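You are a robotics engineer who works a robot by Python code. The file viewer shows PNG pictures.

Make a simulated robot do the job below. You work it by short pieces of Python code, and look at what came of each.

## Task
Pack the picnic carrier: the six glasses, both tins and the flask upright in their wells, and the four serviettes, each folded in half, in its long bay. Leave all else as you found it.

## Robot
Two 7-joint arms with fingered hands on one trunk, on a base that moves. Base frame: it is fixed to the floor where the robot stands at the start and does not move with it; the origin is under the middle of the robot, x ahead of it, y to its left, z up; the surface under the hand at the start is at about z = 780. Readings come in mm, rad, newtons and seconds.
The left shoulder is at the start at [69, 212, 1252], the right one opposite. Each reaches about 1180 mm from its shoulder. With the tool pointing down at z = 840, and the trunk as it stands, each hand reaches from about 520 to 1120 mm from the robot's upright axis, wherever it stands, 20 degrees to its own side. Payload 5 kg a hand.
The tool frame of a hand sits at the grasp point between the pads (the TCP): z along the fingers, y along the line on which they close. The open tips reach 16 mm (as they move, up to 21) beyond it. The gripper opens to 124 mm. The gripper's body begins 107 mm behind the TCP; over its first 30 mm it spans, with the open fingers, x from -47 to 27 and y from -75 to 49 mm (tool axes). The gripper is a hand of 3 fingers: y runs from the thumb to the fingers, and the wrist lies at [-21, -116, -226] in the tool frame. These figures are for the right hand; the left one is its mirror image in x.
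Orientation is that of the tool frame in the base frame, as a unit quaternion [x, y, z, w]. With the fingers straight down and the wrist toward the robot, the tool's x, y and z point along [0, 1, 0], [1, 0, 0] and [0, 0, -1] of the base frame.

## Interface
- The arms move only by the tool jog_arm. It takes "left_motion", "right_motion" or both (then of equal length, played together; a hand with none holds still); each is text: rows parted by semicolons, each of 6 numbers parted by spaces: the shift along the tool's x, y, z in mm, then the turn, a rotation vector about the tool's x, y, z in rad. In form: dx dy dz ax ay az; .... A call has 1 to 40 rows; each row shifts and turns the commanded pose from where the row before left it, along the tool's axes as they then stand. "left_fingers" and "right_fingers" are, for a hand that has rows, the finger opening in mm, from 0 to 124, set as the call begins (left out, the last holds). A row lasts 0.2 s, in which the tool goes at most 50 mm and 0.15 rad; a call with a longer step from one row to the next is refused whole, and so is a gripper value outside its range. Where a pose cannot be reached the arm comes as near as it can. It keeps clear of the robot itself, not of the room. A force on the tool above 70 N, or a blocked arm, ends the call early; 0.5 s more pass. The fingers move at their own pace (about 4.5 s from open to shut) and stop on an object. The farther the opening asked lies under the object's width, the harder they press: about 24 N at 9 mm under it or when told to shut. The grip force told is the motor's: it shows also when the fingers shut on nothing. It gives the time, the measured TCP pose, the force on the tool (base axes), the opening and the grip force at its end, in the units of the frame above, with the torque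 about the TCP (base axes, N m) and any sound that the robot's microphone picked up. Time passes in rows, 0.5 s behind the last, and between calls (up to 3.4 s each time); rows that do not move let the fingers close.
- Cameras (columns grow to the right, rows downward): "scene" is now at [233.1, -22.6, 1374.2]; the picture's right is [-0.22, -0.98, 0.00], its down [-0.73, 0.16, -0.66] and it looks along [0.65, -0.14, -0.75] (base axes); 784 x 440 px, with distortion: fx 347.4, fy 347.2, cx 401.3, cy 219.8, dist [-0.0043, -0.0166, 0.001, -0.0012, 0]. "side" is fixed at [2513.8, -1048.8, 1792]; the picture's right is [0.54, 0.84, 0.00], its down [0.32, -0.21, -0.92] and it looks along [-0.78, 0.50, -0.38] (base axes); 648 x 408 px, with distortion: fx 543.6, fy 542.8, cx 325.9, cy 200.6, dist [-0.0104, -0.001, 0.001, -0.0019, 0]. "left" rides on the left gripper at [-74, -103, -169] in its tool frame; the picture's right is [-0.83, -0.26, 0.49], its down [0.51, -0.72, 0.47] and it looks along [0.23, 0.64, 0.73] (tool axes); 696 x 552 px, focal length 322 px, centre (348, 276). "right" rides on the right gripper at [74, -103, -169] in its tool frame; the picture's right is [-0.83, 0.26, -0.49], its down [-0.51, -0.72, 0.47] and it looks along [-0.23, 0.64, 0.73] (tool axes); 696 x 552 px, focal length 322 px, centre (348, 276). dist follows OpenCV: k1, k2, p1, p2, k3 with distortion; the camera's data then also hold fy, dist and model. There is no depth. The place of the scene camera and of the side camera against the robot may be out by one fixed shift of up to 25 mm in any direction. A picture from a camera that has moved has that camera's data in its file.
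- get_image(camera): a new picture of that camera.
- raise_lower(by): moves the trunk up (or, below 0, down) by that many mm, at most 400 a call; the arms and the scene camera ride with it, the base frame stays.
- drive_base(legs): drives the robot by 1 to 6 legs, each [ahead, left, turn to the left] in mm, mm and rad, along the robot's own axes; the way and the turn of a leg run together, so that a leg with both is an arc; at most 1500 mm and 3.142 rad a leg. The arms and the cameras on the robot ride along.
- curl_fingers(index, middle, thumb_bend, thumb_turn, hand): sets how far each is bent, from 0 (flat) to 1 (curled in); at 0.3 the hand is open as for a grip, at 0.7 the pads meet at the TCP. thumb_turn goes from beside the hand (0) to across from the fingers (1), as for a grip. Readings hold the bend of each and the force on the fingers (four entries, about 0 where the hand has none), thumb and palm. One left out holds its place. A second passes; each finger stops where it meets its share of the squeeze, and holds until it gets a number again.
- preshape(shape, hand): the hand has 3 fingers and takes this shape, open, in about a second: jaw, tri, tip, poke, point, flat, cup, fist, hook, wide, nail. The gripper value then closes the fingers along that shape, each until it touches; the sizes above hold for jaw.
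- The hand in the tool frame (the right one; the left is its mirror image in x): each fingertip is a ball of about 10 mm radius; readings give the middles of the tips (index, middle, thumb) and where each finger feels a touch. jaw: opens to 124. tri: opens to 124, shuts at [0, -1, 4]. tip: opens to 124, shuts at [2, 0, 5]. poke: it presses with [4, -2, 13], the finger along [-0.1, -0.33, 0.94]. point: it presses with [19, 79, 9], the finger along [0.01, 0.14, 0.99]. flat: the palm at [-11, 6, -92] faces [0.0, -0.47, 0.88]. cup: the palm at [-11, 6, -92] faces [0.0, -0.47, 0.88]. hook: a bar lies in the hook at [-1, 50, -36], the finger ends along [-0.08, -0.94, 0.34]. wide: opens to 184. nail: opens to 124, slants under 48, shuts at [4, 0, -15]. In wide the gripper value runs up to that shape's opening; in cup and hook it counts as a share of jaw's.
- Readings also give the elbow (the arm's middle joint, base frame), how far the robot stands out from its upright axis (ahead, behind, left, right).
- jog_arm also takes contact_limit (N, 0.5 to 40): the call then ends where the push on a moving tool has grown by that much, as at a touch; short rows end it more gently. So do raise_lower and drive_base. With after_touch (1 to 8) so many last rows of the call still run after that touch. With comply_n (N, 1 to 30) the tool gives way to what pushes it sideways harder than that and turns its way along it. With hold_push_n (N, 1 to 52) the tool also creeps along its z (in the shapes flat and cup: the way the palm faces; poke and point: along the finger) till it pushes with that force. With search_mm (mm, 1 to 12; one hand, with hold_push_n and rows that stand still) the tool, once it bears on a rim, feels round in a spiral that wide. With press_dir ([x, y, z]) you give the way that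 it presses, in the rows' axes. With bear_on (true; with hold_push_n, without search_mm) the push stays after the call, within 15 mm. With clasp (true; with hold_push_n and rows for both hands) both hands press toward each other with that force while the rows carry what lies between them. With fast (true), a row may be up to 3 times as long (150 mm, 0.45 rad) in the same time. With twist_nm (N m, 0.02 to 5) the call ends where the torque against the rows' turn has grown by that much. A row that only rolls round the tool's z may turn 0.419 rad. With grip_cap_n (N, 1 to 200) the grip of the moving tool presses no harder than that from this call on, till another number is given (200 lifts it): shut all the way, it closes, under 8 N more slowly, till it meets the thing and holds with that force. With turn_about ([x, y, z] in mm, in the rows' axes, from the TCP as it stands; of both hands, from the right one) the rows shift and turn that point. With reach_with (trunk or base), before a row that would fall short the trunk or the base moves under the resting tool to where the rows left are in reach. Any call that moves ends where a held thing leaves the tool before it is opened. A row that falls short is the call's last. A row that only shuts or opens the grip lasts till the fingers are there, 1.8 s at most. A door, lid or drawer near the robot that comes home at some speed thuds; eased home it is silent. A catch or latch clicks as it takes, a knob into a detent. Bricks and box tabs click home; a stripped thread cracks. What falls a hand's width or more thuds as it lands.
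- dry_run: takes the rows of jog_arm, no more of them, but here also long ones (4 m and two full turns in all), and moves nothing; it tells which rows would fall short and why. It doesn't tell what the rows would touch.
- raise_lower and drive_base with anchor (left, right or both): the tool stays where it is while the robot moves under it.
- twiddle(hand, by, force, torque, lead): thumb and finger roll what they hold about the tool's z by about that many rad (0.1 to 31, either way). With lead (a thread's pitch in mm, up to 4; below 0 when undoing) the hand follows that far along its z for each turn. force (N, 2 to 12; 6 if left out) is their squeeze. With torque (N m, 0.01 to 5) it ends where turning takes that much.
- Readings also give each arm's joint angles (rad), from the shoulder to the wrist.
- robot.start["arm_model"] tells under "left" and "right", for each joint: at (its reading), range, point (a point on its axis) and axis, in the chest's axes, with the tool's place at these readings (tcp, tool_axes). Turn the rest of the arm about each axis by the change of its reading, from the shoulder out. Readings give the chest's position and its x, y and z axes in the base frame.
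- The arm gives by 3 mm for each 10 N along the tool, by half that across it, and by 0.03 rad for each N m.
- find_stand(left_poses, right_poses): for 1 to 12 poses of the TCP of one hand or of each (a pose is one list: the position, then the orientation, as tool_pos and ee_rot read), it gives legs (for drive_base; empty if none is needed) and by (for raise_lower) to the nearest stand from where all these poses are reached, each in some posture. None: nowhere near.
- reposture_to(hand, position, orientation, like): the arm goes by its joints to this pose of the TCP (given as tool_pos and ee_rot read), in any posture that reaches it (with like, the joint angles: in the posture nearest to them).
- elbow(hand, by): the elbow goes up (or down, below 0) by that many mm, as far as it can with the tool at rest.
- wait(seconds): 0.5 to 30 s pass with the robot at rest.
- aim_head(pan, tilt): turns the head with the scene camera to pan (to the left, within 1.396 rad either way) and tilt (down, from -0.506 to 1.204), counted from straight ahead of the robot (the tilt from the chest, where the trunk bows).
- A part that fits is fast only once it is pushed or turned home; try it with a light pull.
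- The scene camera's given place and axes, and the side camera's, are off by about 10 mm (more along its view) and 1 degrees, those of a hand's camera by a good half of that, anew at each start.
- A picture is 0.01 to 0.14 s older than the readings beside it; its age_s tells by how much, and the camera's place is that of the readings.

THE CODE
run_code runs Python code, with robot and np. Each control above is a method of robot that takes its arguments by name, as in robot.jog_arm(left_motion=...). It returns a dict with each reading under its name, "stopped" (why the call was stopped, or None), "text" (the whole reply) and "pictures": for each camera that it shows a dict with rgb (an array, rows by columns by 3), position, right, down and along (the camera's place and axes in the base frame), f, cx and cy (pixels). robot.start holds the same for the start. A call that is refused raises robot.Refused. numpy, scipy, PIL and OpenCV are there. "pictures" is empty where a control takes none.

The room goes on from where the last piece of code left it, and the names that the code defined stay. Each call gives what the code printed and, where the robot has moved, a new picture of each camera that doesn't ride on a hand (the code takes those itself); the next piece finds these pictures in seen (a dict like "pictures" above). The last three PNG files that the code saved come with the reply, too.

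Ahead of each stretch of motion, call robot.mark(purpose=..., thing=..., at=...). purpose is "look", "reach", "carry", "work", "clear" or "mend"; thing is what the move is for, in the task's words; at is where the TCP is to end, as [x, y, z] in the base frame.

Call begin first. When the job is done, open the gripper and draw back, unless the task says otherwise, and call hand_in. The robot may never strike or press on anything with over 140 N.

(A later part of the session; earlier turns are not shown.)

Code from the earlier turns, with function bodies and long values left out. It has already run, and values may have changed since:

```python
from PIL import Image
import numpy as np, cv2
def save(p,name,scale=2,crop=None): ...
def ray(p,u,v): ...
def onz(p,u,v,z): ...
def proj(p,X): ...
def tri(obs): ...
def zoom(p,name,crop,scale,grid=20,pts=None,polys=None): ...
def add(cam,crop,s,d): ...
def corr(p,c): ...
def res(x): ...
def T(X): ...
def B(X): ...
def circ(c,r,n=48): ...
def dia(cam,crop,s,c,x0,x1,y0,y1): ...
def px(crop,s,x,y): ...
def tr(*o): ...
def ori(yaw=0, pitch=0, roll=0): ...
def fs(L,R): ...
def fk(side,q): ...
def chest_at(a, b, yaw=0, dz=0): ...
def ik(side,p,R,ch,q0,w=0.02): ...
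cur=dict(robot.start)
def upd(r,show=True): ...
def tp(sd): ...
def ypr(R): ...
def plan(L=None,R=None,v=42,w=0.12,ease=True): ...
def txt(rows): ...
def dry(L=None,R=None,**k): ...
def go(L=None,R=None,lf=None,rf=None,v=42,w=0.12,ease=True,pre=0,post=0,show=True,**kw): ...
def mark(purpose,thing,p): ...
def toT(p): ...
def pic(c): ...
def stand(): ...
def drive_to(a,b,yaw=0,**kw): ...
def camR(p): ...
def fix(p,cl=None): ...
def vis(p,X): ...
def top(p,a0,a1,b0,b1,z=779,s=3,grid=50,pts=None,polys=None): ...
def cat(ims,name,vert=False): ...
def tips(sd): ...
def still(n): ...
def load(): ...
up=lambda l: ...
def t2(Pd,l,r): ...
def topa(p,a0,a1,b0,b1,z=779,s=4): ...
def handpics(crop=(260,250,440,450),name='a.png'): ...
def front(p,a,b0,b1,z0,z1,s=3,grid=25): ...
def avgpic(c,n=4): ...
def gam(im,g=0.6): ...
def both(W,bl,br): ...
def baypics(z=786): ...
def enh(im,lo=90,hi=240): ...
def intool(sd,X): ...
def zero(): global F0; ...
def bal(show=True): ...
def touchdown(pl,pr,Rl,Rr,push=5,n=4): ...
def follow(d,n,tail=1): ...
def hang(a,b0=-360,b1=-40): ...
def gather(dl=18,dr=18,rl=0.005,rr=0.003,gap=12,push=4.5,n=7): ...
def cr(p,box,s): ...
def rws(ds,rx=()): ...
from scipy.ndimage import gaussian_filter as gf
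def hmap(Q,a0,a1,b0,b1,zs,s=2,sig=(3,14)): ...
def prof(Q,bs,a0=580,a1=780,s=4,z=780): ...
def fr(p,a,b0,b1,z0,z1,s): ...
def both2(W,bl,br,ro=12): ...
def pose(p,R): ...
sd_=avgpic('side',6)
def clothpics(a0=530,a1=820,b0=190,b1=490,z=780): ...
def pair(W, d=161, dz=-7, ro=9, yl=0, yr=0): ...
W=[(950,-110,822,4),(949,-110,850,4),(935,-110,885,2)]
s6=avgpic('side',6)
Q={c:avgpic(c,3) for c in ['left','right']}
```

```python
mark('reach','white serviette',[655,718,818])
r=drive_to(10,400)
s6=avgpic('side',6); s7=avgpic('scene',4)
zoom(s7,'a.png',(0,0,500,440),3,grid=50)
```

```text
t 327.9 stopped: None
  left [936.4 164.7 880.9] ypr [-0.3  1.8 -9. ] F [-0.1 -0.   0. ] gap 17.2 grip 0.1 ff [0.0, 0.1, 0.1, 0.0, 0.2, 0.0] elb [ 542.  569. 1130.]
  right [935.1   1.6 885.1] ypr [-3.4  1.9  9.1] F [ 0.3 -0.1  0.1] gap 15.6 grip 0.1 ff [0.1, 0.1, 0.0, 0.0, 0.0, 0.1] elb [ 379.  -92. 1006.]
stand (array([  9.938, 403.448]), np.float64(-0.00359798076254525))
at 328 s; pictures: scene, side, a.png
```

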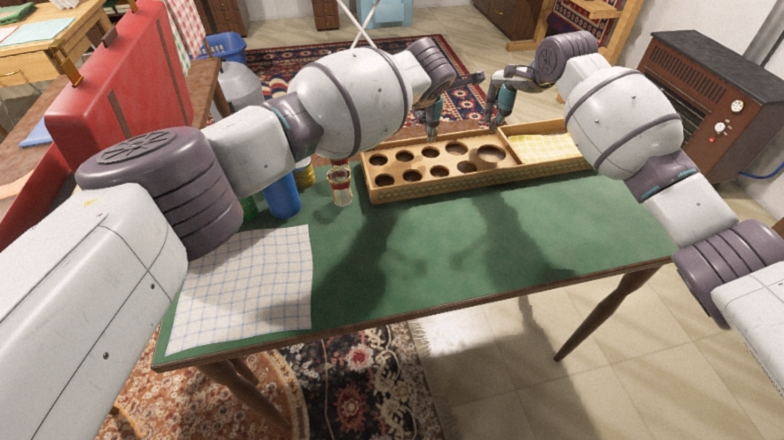

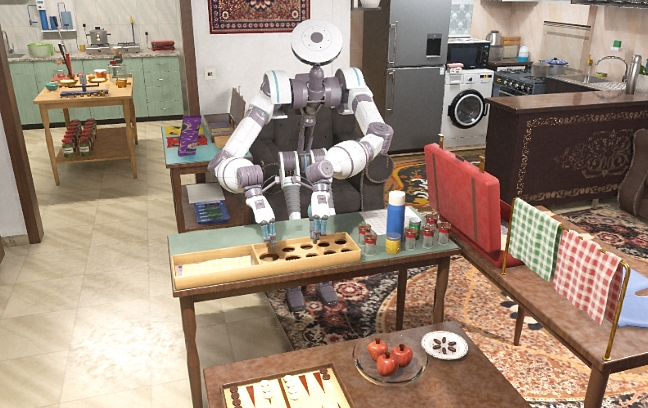

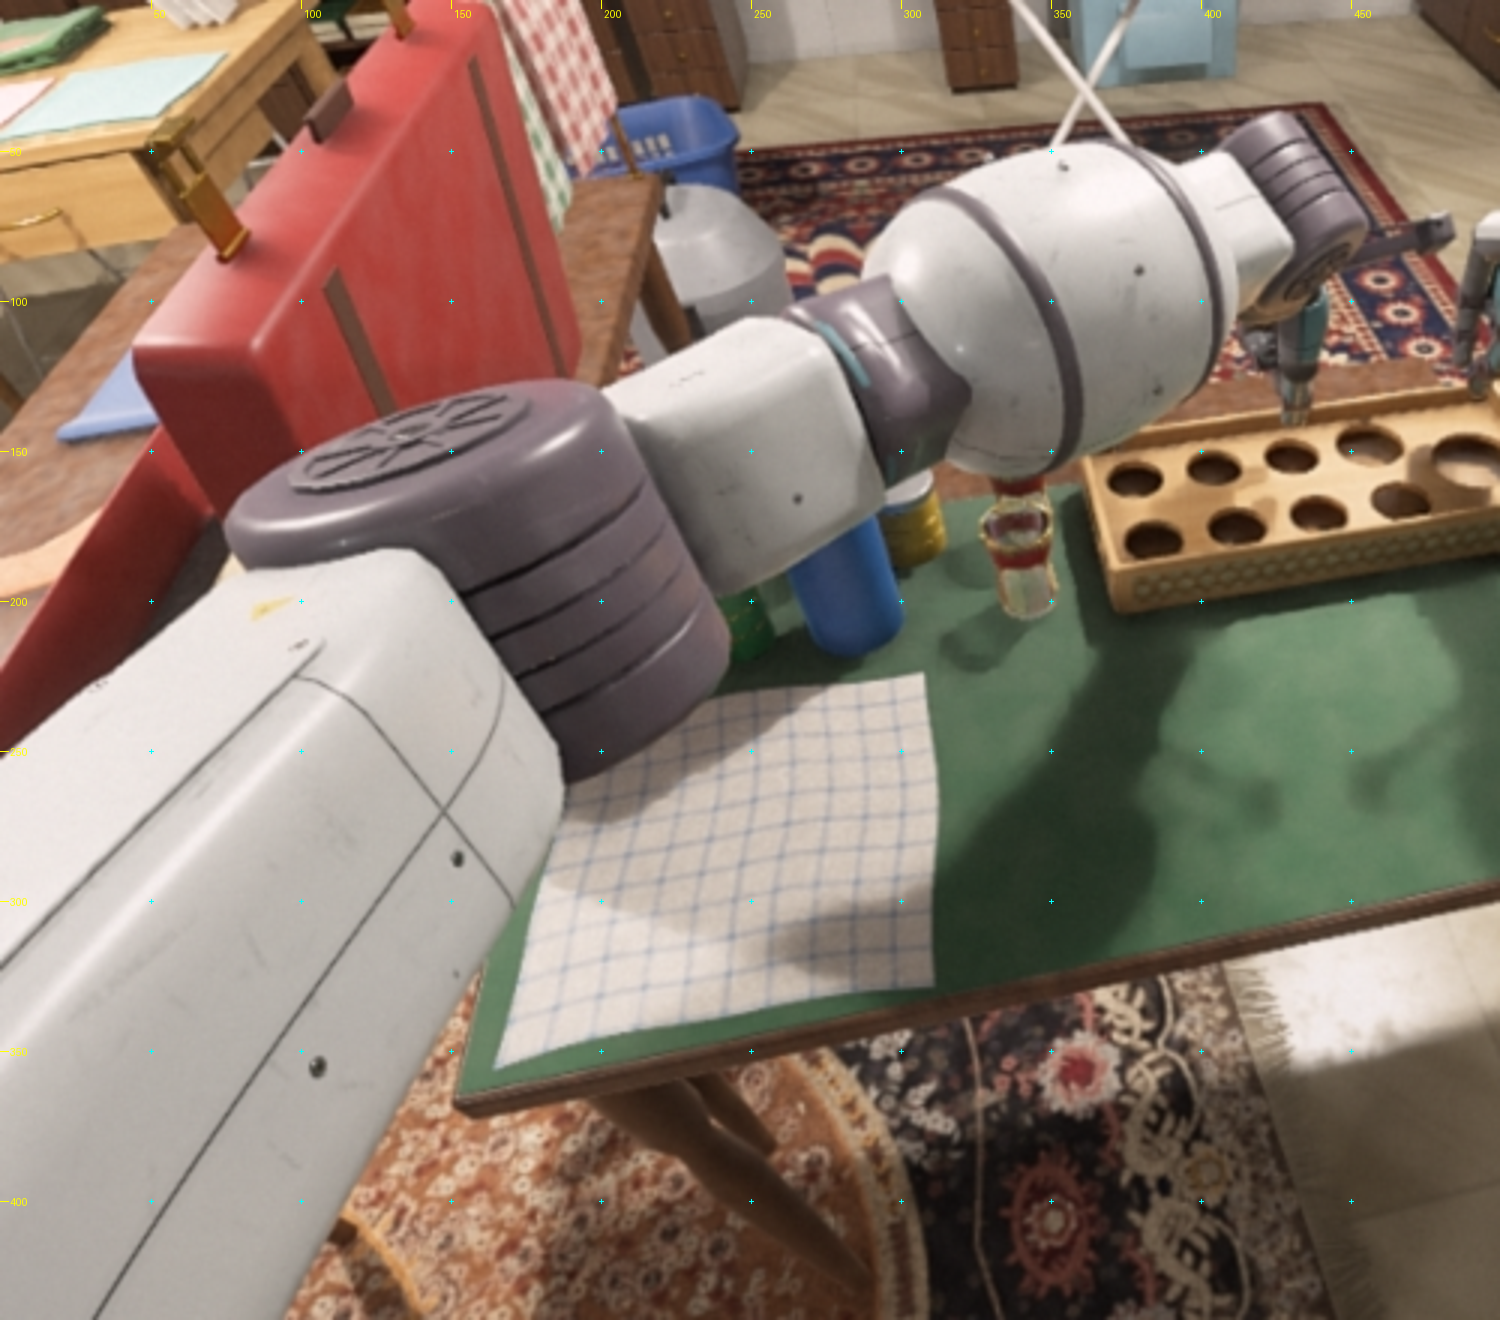

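```python
QW2={c:avgpic(c,3) for c in ['left','right']}
zoom(s6,'b.png',(400,130,520,270),9,grid=10)
print(tri([(fix(s7),85,115),(fix(s6),425.5,147)]))
top(fix(s7),520,830,460,790,z=780,s=3).save('a.png')
cat([top(fix(QW2[c]),800,1010,-80,350,z=810,s=2,grid=50) for c in ['left','right']],'c.png')
print(cur['left_joints'] if 'left_joints' in cur else [k for k in cur if 'joint' in k])
```

```text
(array([ 734.394,  711.619, 1128.897]), [array([0.9, 0.5]), array([ 0.2, -0.2])])
['left_joint angles', 'right_joint angles', "left joints allow a turn about the tool's z of", "right joints allow a turn about the tool's z of"]
at 328 s; pictures: b.png, a.png, c.png
```

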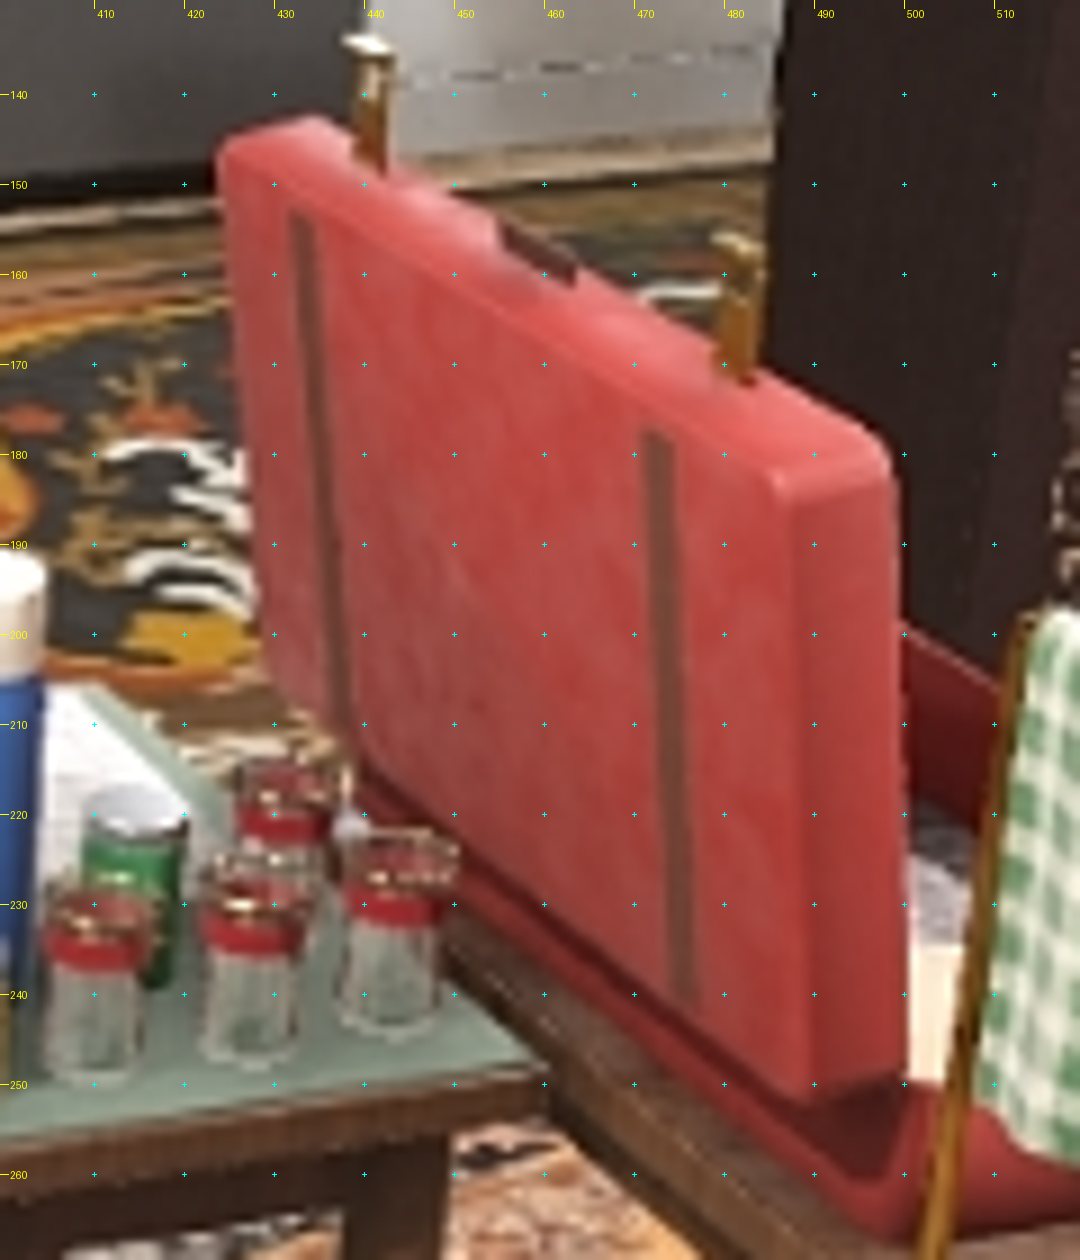

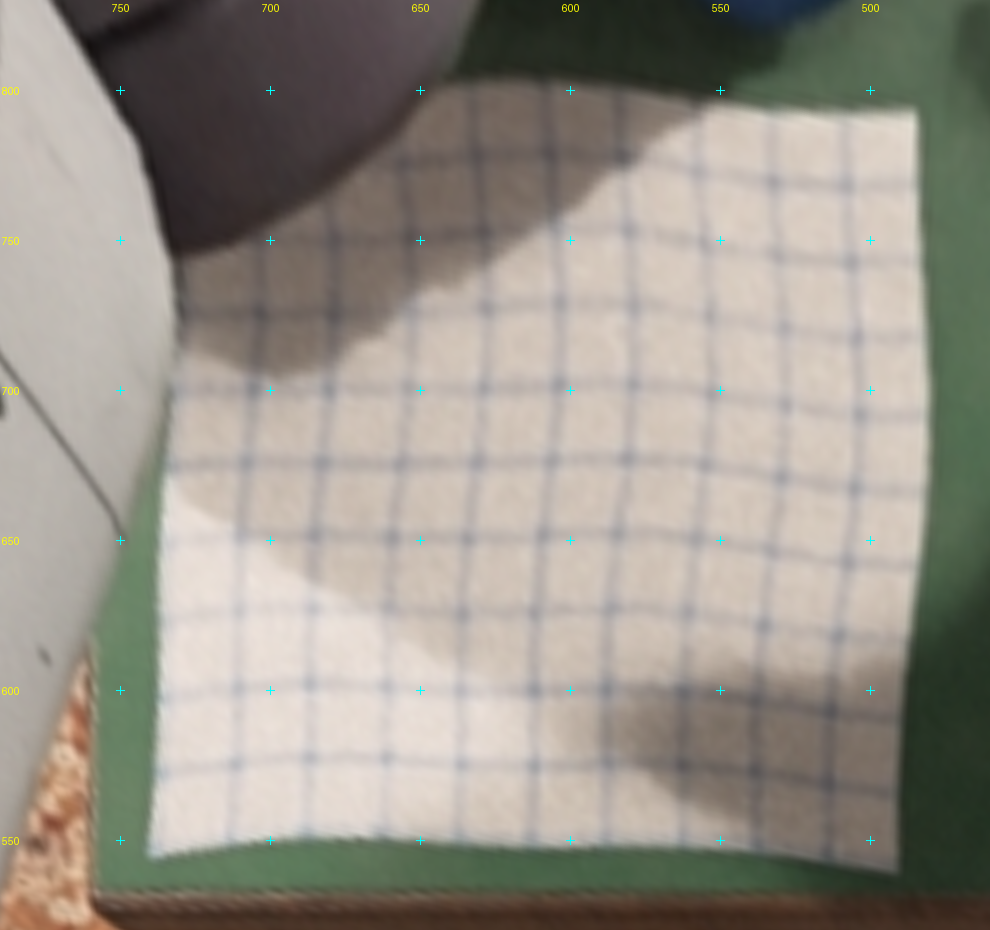

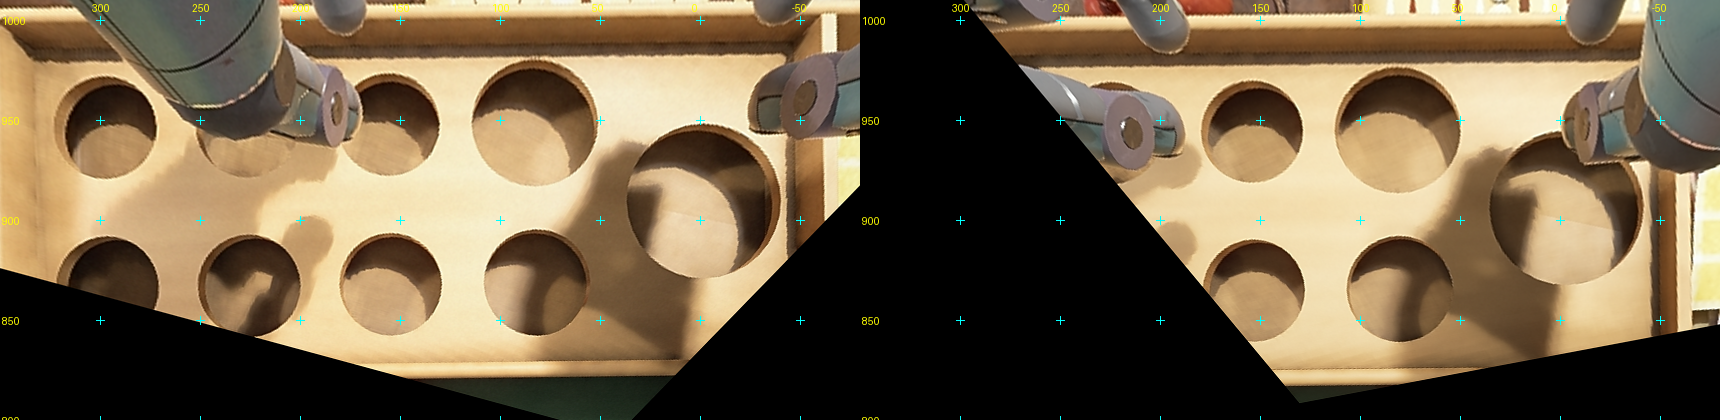

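```python
Lw=[([800,260,890],ori(0,1,-3)),([690,450,880],ori(-1,0,3)),([650,640,852],ori(-2,0,6)),([654,714,816],ori(-2.5,0,6))]
Rw=[([795,75,892],ori(-3,1,8)),([685,245,880],ori(-4,0,7)),([644,432,852],ori(-5,0,6)),([646,504,816],ori(-6,0.3,6))]
d=dry(L=Lw,R=Rw)
if 'every row' in d['text']:
    r=go(L=Lw,R=Rw,lf=48,rf=48,v=[42,42,40,24],grip_cap_n=200)
    Q=clothpics(530,820,465,765)
    print(tips('left'),tips('right'))
```

```text
17 rows: every row is in reach
left fingertips at the last pose, as now bent (base frame): [[834.0, 509.0, 811.0], [815.0, 523.0, 875.0], [800.0, 522.0, 814.0]]
right fingertips at the last pose, as now bent (base frame): [[774.0, 312.0, 810.0], [745.0, 300.0, 870.0], [739.0, 323.0, 811.0]]
t 332.2 stopped: None
  left [653.8 713.3 816.5] ypr [-2.3  0.   6.1] F [-0.3  0.  -0.4] gap 45.6 grip 0.0 ff [0.0, 0.0, 0.0, 0.1, 0.1, 0.1] elb [ 274. 1046. 1175.]
  right [645.9 503.4 814.8] ypr [-5.8  0.2  6. ] F [ 0.1 -0.2 -0.1] gap 47.2 grip 0.0 ff [0.1, 0.0, 0.0, 0.0, 0.0, 0.0] elb [340. 109. 858.]
  >> ["left joints allow a turn about the tool's z of: [3.84, -0.873]", "right joints allow a turn about the tool's z of: [0.524, -4.363]"]
[[686.882 712.457 810.648]
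 [648.684 719.411 874.247]
 [618.724 714.933 813.38 ]] [[678.625 501.226 810.517]
 [640.206 485.342 869.756]
 [610.475 507.174 810.97 ]]
at 332 s; pictures: scene, side, a.png, b.png
```

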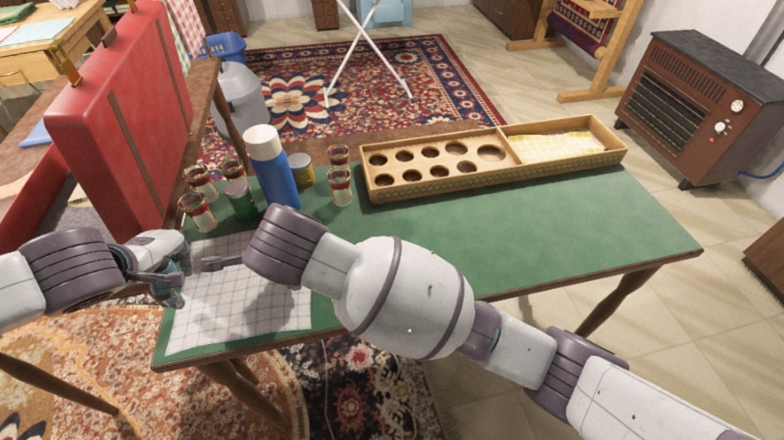

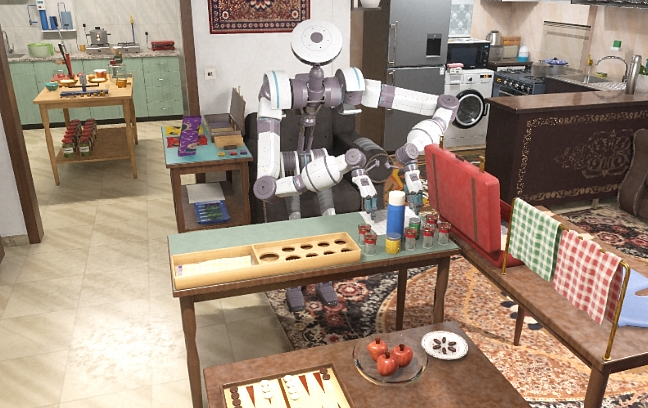

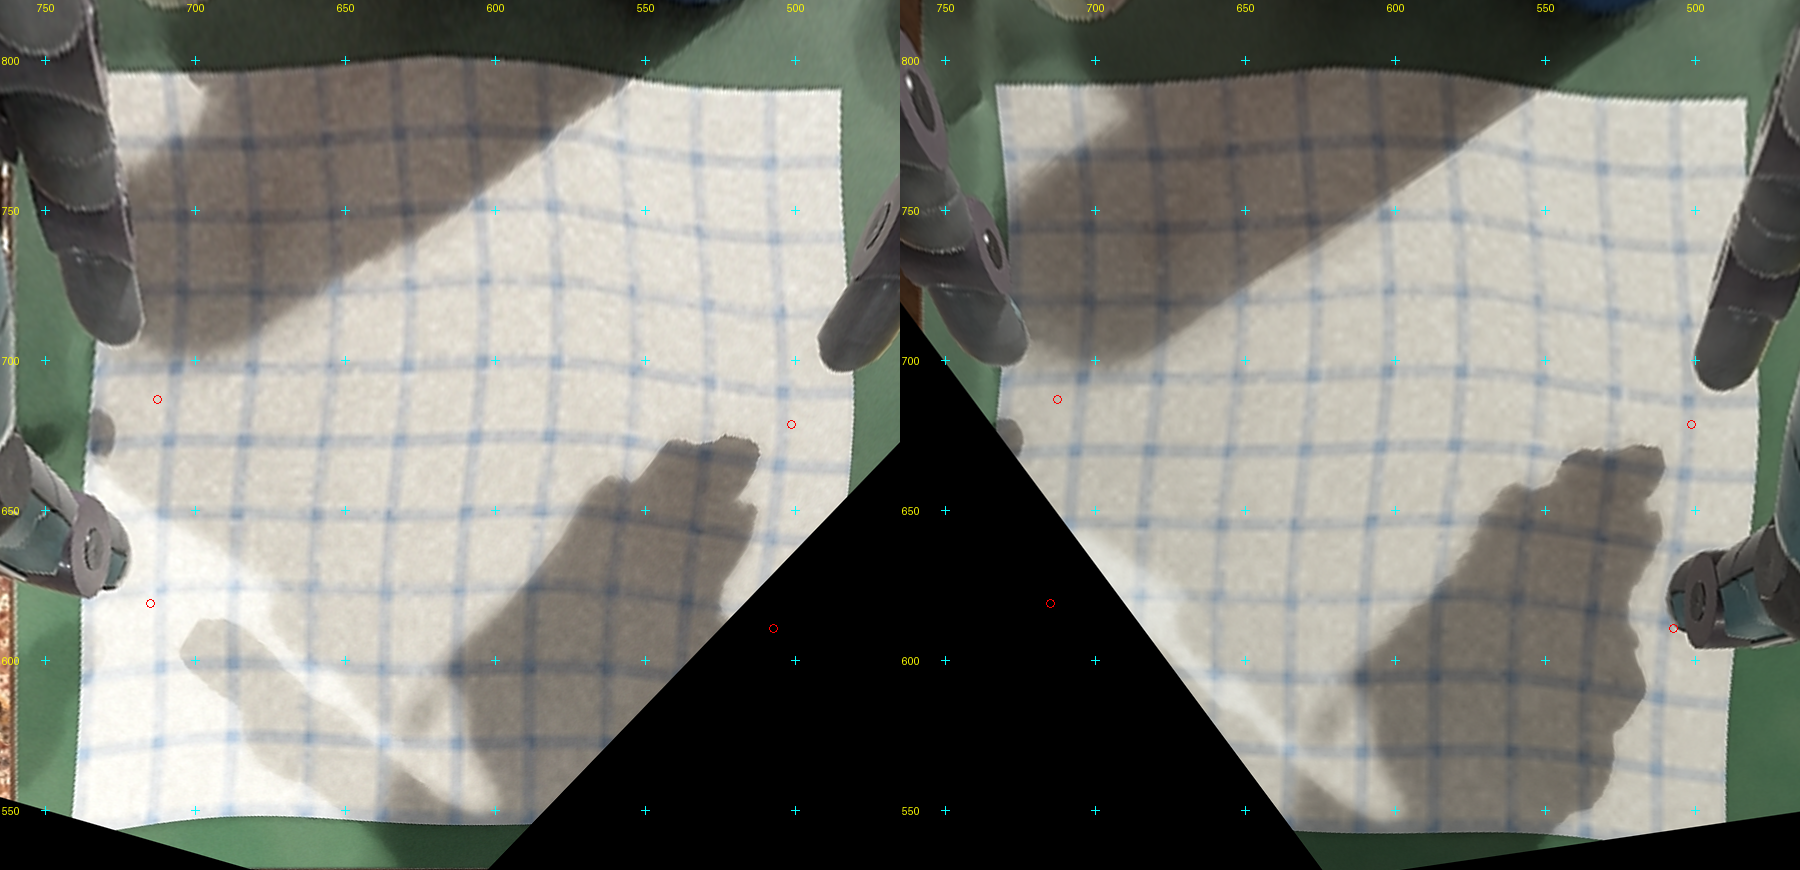

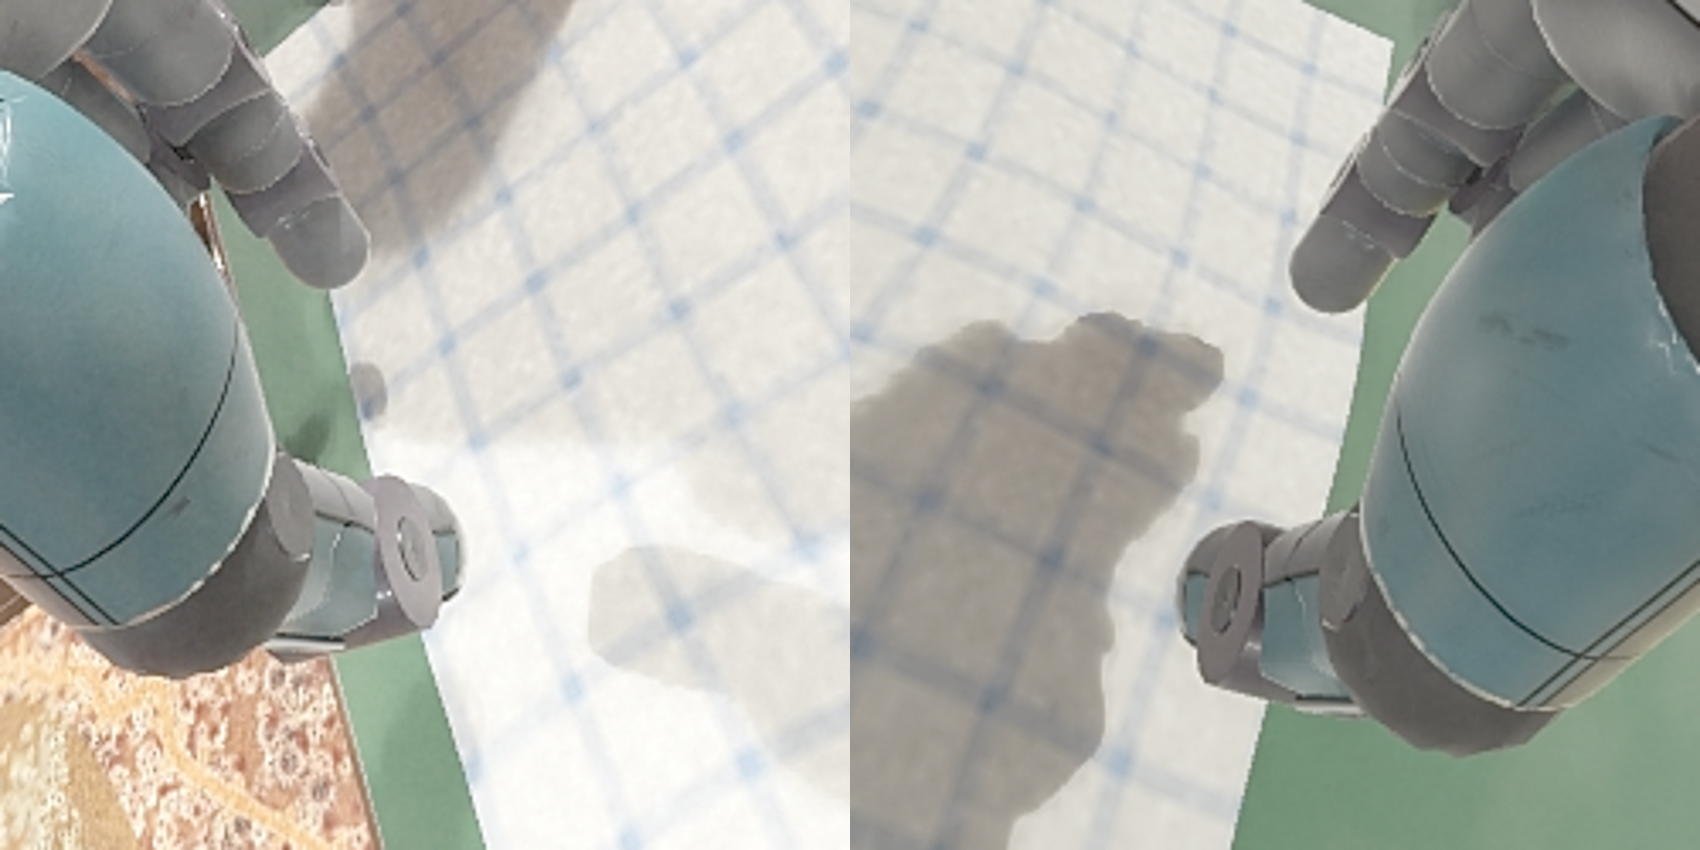

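```python
mark('reach','white serviette',[654,713,795])
o=touchdown([653.9,713.2,797],[644.0,502.3,796.5],ori(-2.4,0,6),ori(-6,0.2,6),push=4.5,n=4)
```

```text
t 334.5 stopped: None
  left [653.5 712.8 795.9] ypr [-2.2  0.3  6. ] F [-0.1  1.1  5.2] gap 47.2 grip 0.0 ff [1.4, 0.1, 0.1, 0.1, 4.1, 0.1] elb [ 276. 1042. 1166.]
  right [643.9 502.6 793.6] ypr [-6.2  0.1  6.2] F [ 0.4 -0.7  5.9] gap 47.6 grip 0.1 ff [0.1, 0.1, 0.1, 0.0, 1.2, 0.1] elb [329. 108. 852.]
  >> ['left_mean force: [-0.24, 0.36, 3.16]', 'left_touch: [[-4.3, 36.5, 17.3], -, [-4.7, -39.2, 16.2]]', 'right_mean force: [0.2, -0.34, 2.62]', 'right_touch: [-, -, [-7.7, -37.2, 14.8]]', "left joints allow a turn about the tool's z of: [3.84, -0.873]", "right joints allow a turn about the tool's z of: [1.047, -4.363]"]
left push 4.9 acts at y -12.3 Fy 0.0 [[-0.1, 33.1, 5.9], [-0.1, -35.1, 3.1]]
right push 5.7 acts at y -24.3 Fy 0.2 [[-0.6, 33.7, 4.7], [-0.7, -34.8, 2.9]]
at 335 s; pictures: scene, side
```

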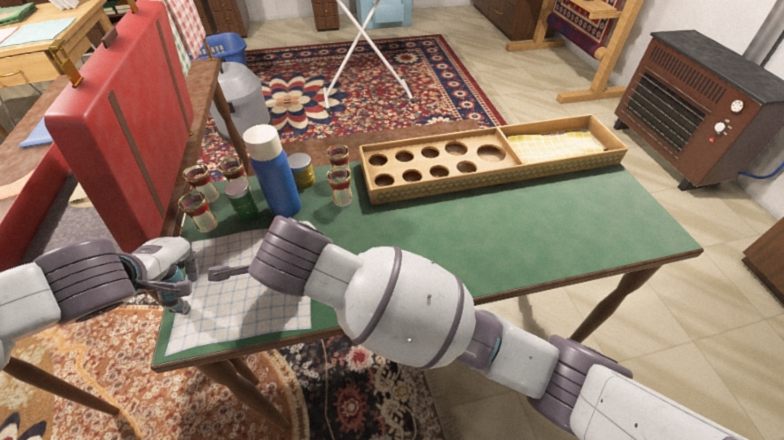

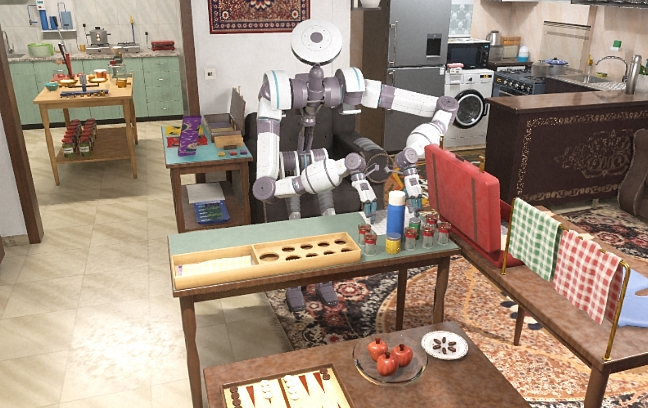

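```python
mark('work','white serviette',[639,713,795])
ds=[0,-2.8,-2.8,-2.8,-2.8,-2.8,0]
r=upd(robot.jog_arm(left_motion=rws(ds),right_motion=rws(ds,[0.005]),left_fingers=16,right_fingers=16,hold_push_n=4.5,grip_cap_n=200)); bal()
Q=clothpics(530,820,465,765)
```

```text
t 336.4 stopped: None
  left [638.7 712.8 795.5] ypr [-2.3  0.3  6. ] F [-2.3  0.5 11.9] gap 13.7 grip 0.0 ff [7.5, 0.0, 0.1, 0.0, 4.3, 0.0] elb [ 267. 1047. 1166.]
  right [630.  505.5 792.4] ypr [-6.2  0.3  6.2] F [1.4 0.3 7.4] gap 11.3 grip 1.8 ff [0.0, 0.1, 0.1, 0.0, 0.0, 0.0] elb [322. 108. 847.]
  >> ['left_touch: [[-7.5, 14.6, 16.3], -, [-3.5, -20.5, 16.2]]', "left joints allow a turn about the tool's z of: [4.014, -0.873]", "right joints allow a turn about the tool's z of: [1.047, -4.538]"]
left push 11.6 acts at y 4.2 Fy -2.1 [[-2.9, 13.2, 4.6], [-0.6, -16.3, 4.2]]
right push 7.1 acts at y 2.9 Fy 1.1 [[3.4, 8.5, 3.9], [0.9, -11.0, 1.9]]
at 336 s; pictures: scene, side, a.png, b.png
```

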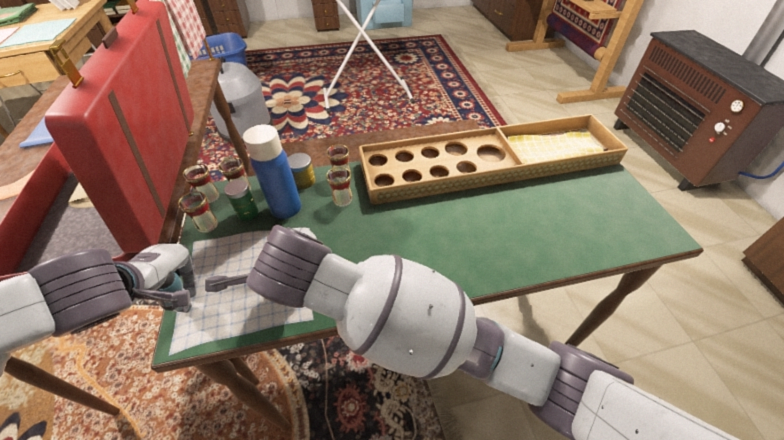

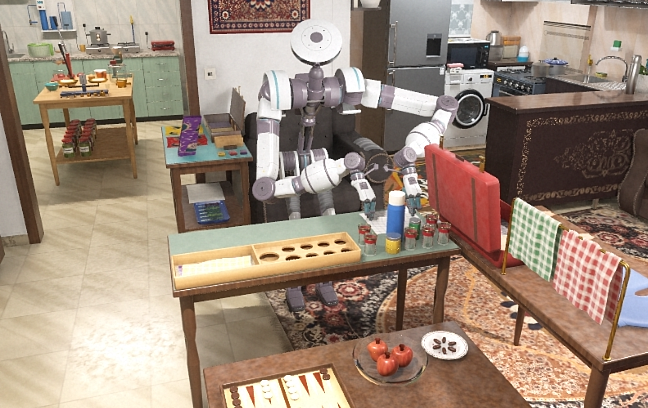

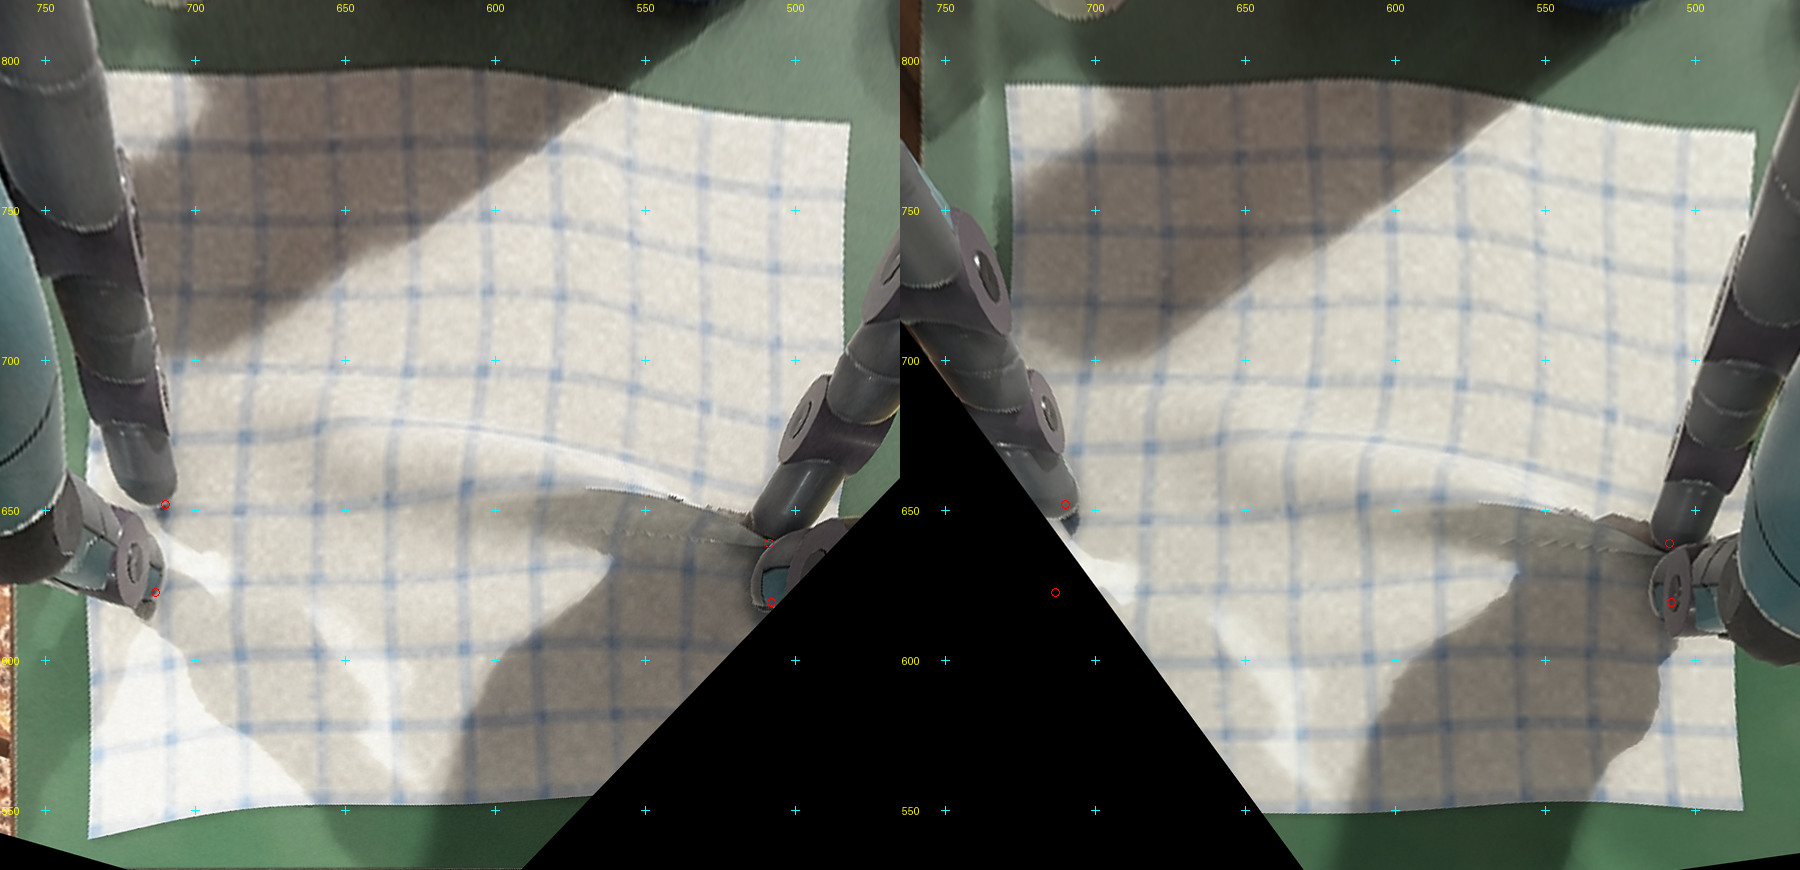

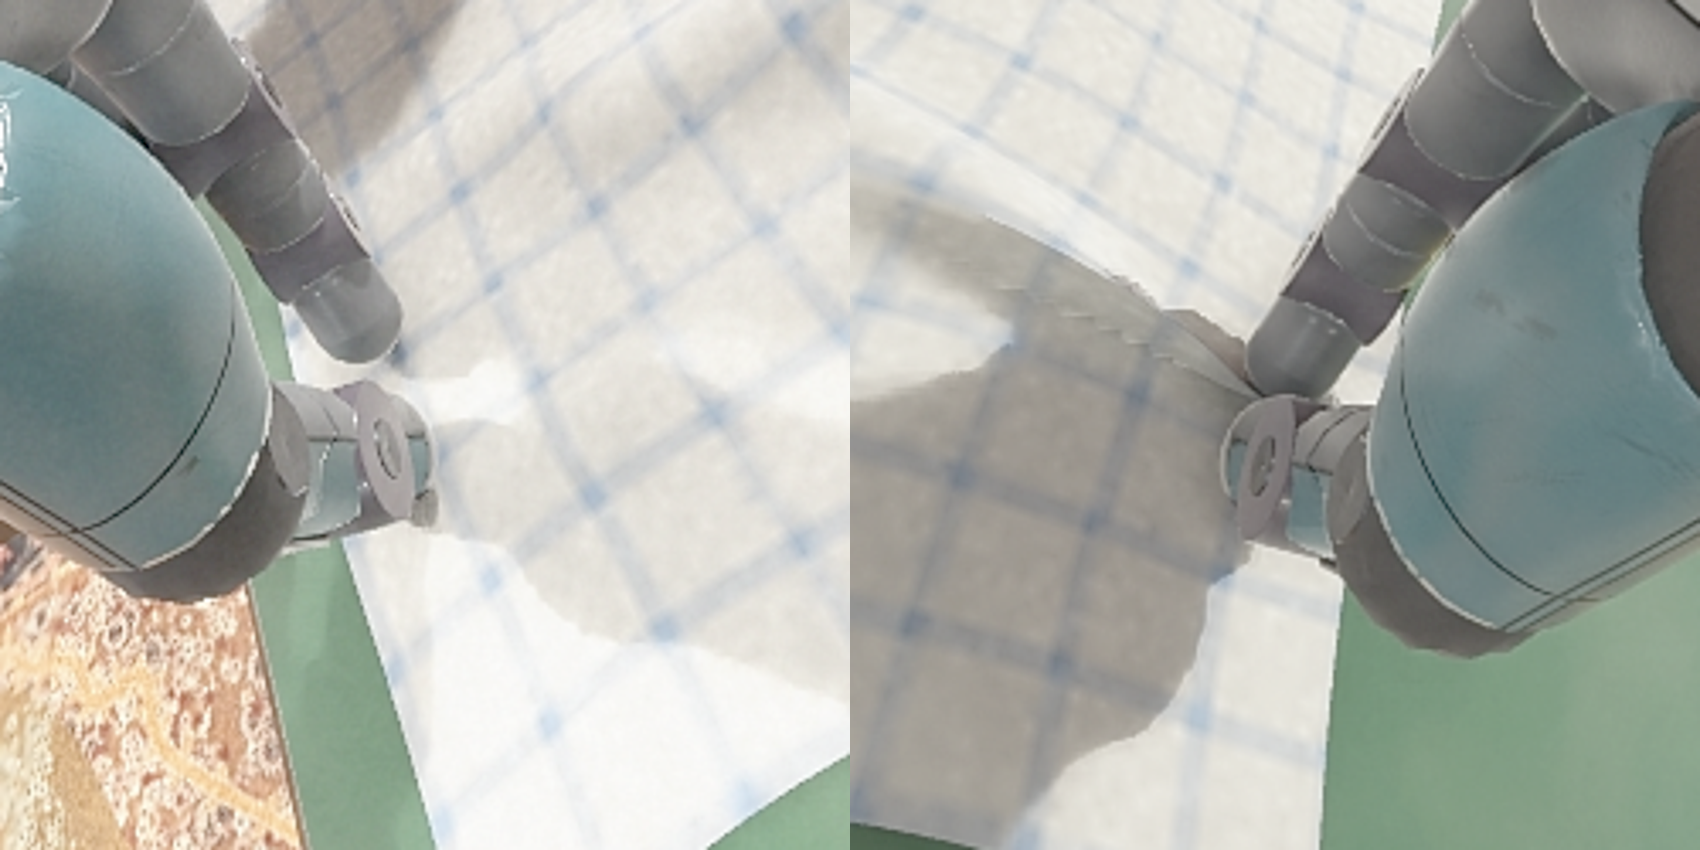

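```python
mark('mend','white serviette',[639,713,816])
pl,Rl=tp('left'); pr,Rr=tp('right')
r=go(L=[(pl+[0,0,20],Rl)],R=[(pr+[0,0,22],Rr)],v=9)
def enh(im,lo=1,hi=99.5):
    a=np.asarray(im).astype(float); d=a[...,0]/(a[...,2]+1); d=gf(d,1.2); d=d/gf(d,12)
    g=np.clip((d-0.93)/0.12,0,1); return Image.fromarray(np.clip(a*(0.45+0.55*g[...,None]),0,255).astype(np.uint8))
Q=clothpics(530,820,465,765)
cat([enh(top(fix(Q[c]),590,730,470,750,z=780,s=6,grid=25)) for c in ['left','right']],'b.png',vert=True)
```

```text
t 337.4 stopped: stopped in row 4 (right hand): the held thing left the tool; the commanded pose is now the measured one
  left [639.1 714.  807.7] ypr [-2.3  0.1  6.2] F [-0.1  0.1  0.1] gap 16.0 grip 0.0 ff [0.1, 0.1, 0.0, 0.0, 0.0, 0.0] elb [ 264. 1048. 1171.]
  right [630.5 504.7 808. ] ypr [-6.2  0.1  6. ] F [ 0.2 -0.   0.1] gap 13.7 grip 0.1 ff [0.0, 0.1, 0.0, 0.0, 0.0, 0.0] elb [327. 111. 850.]
  >> ["left joints allow a turn about the tool's z of: [4.014, -0.873]", "right joints allow a turn about the tool's z of: [0.524, -4.538]", 'stopped in row 4 (right hand): the held thing left the tool; the commanded pose is now the measured one']
code138:5: RuntimeWarning: invalid value encountered in divide
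  a=np.asarray(im).astype(float); d=a[...,0]/(a[...,2]+1); d=gf(d,1.2); d=d/gf(d,12)
code138:6: RuntimeWarning: invalid value encountered in cast
  g=np.clip((d-0.93)/0.12,0,1); return Image.fromarray(np.clip(a*(0.45+0.55*g[...,None]),0,255).astype(np.uint8))
at 337 s; pictures: scene, side, a.png, b.png
```

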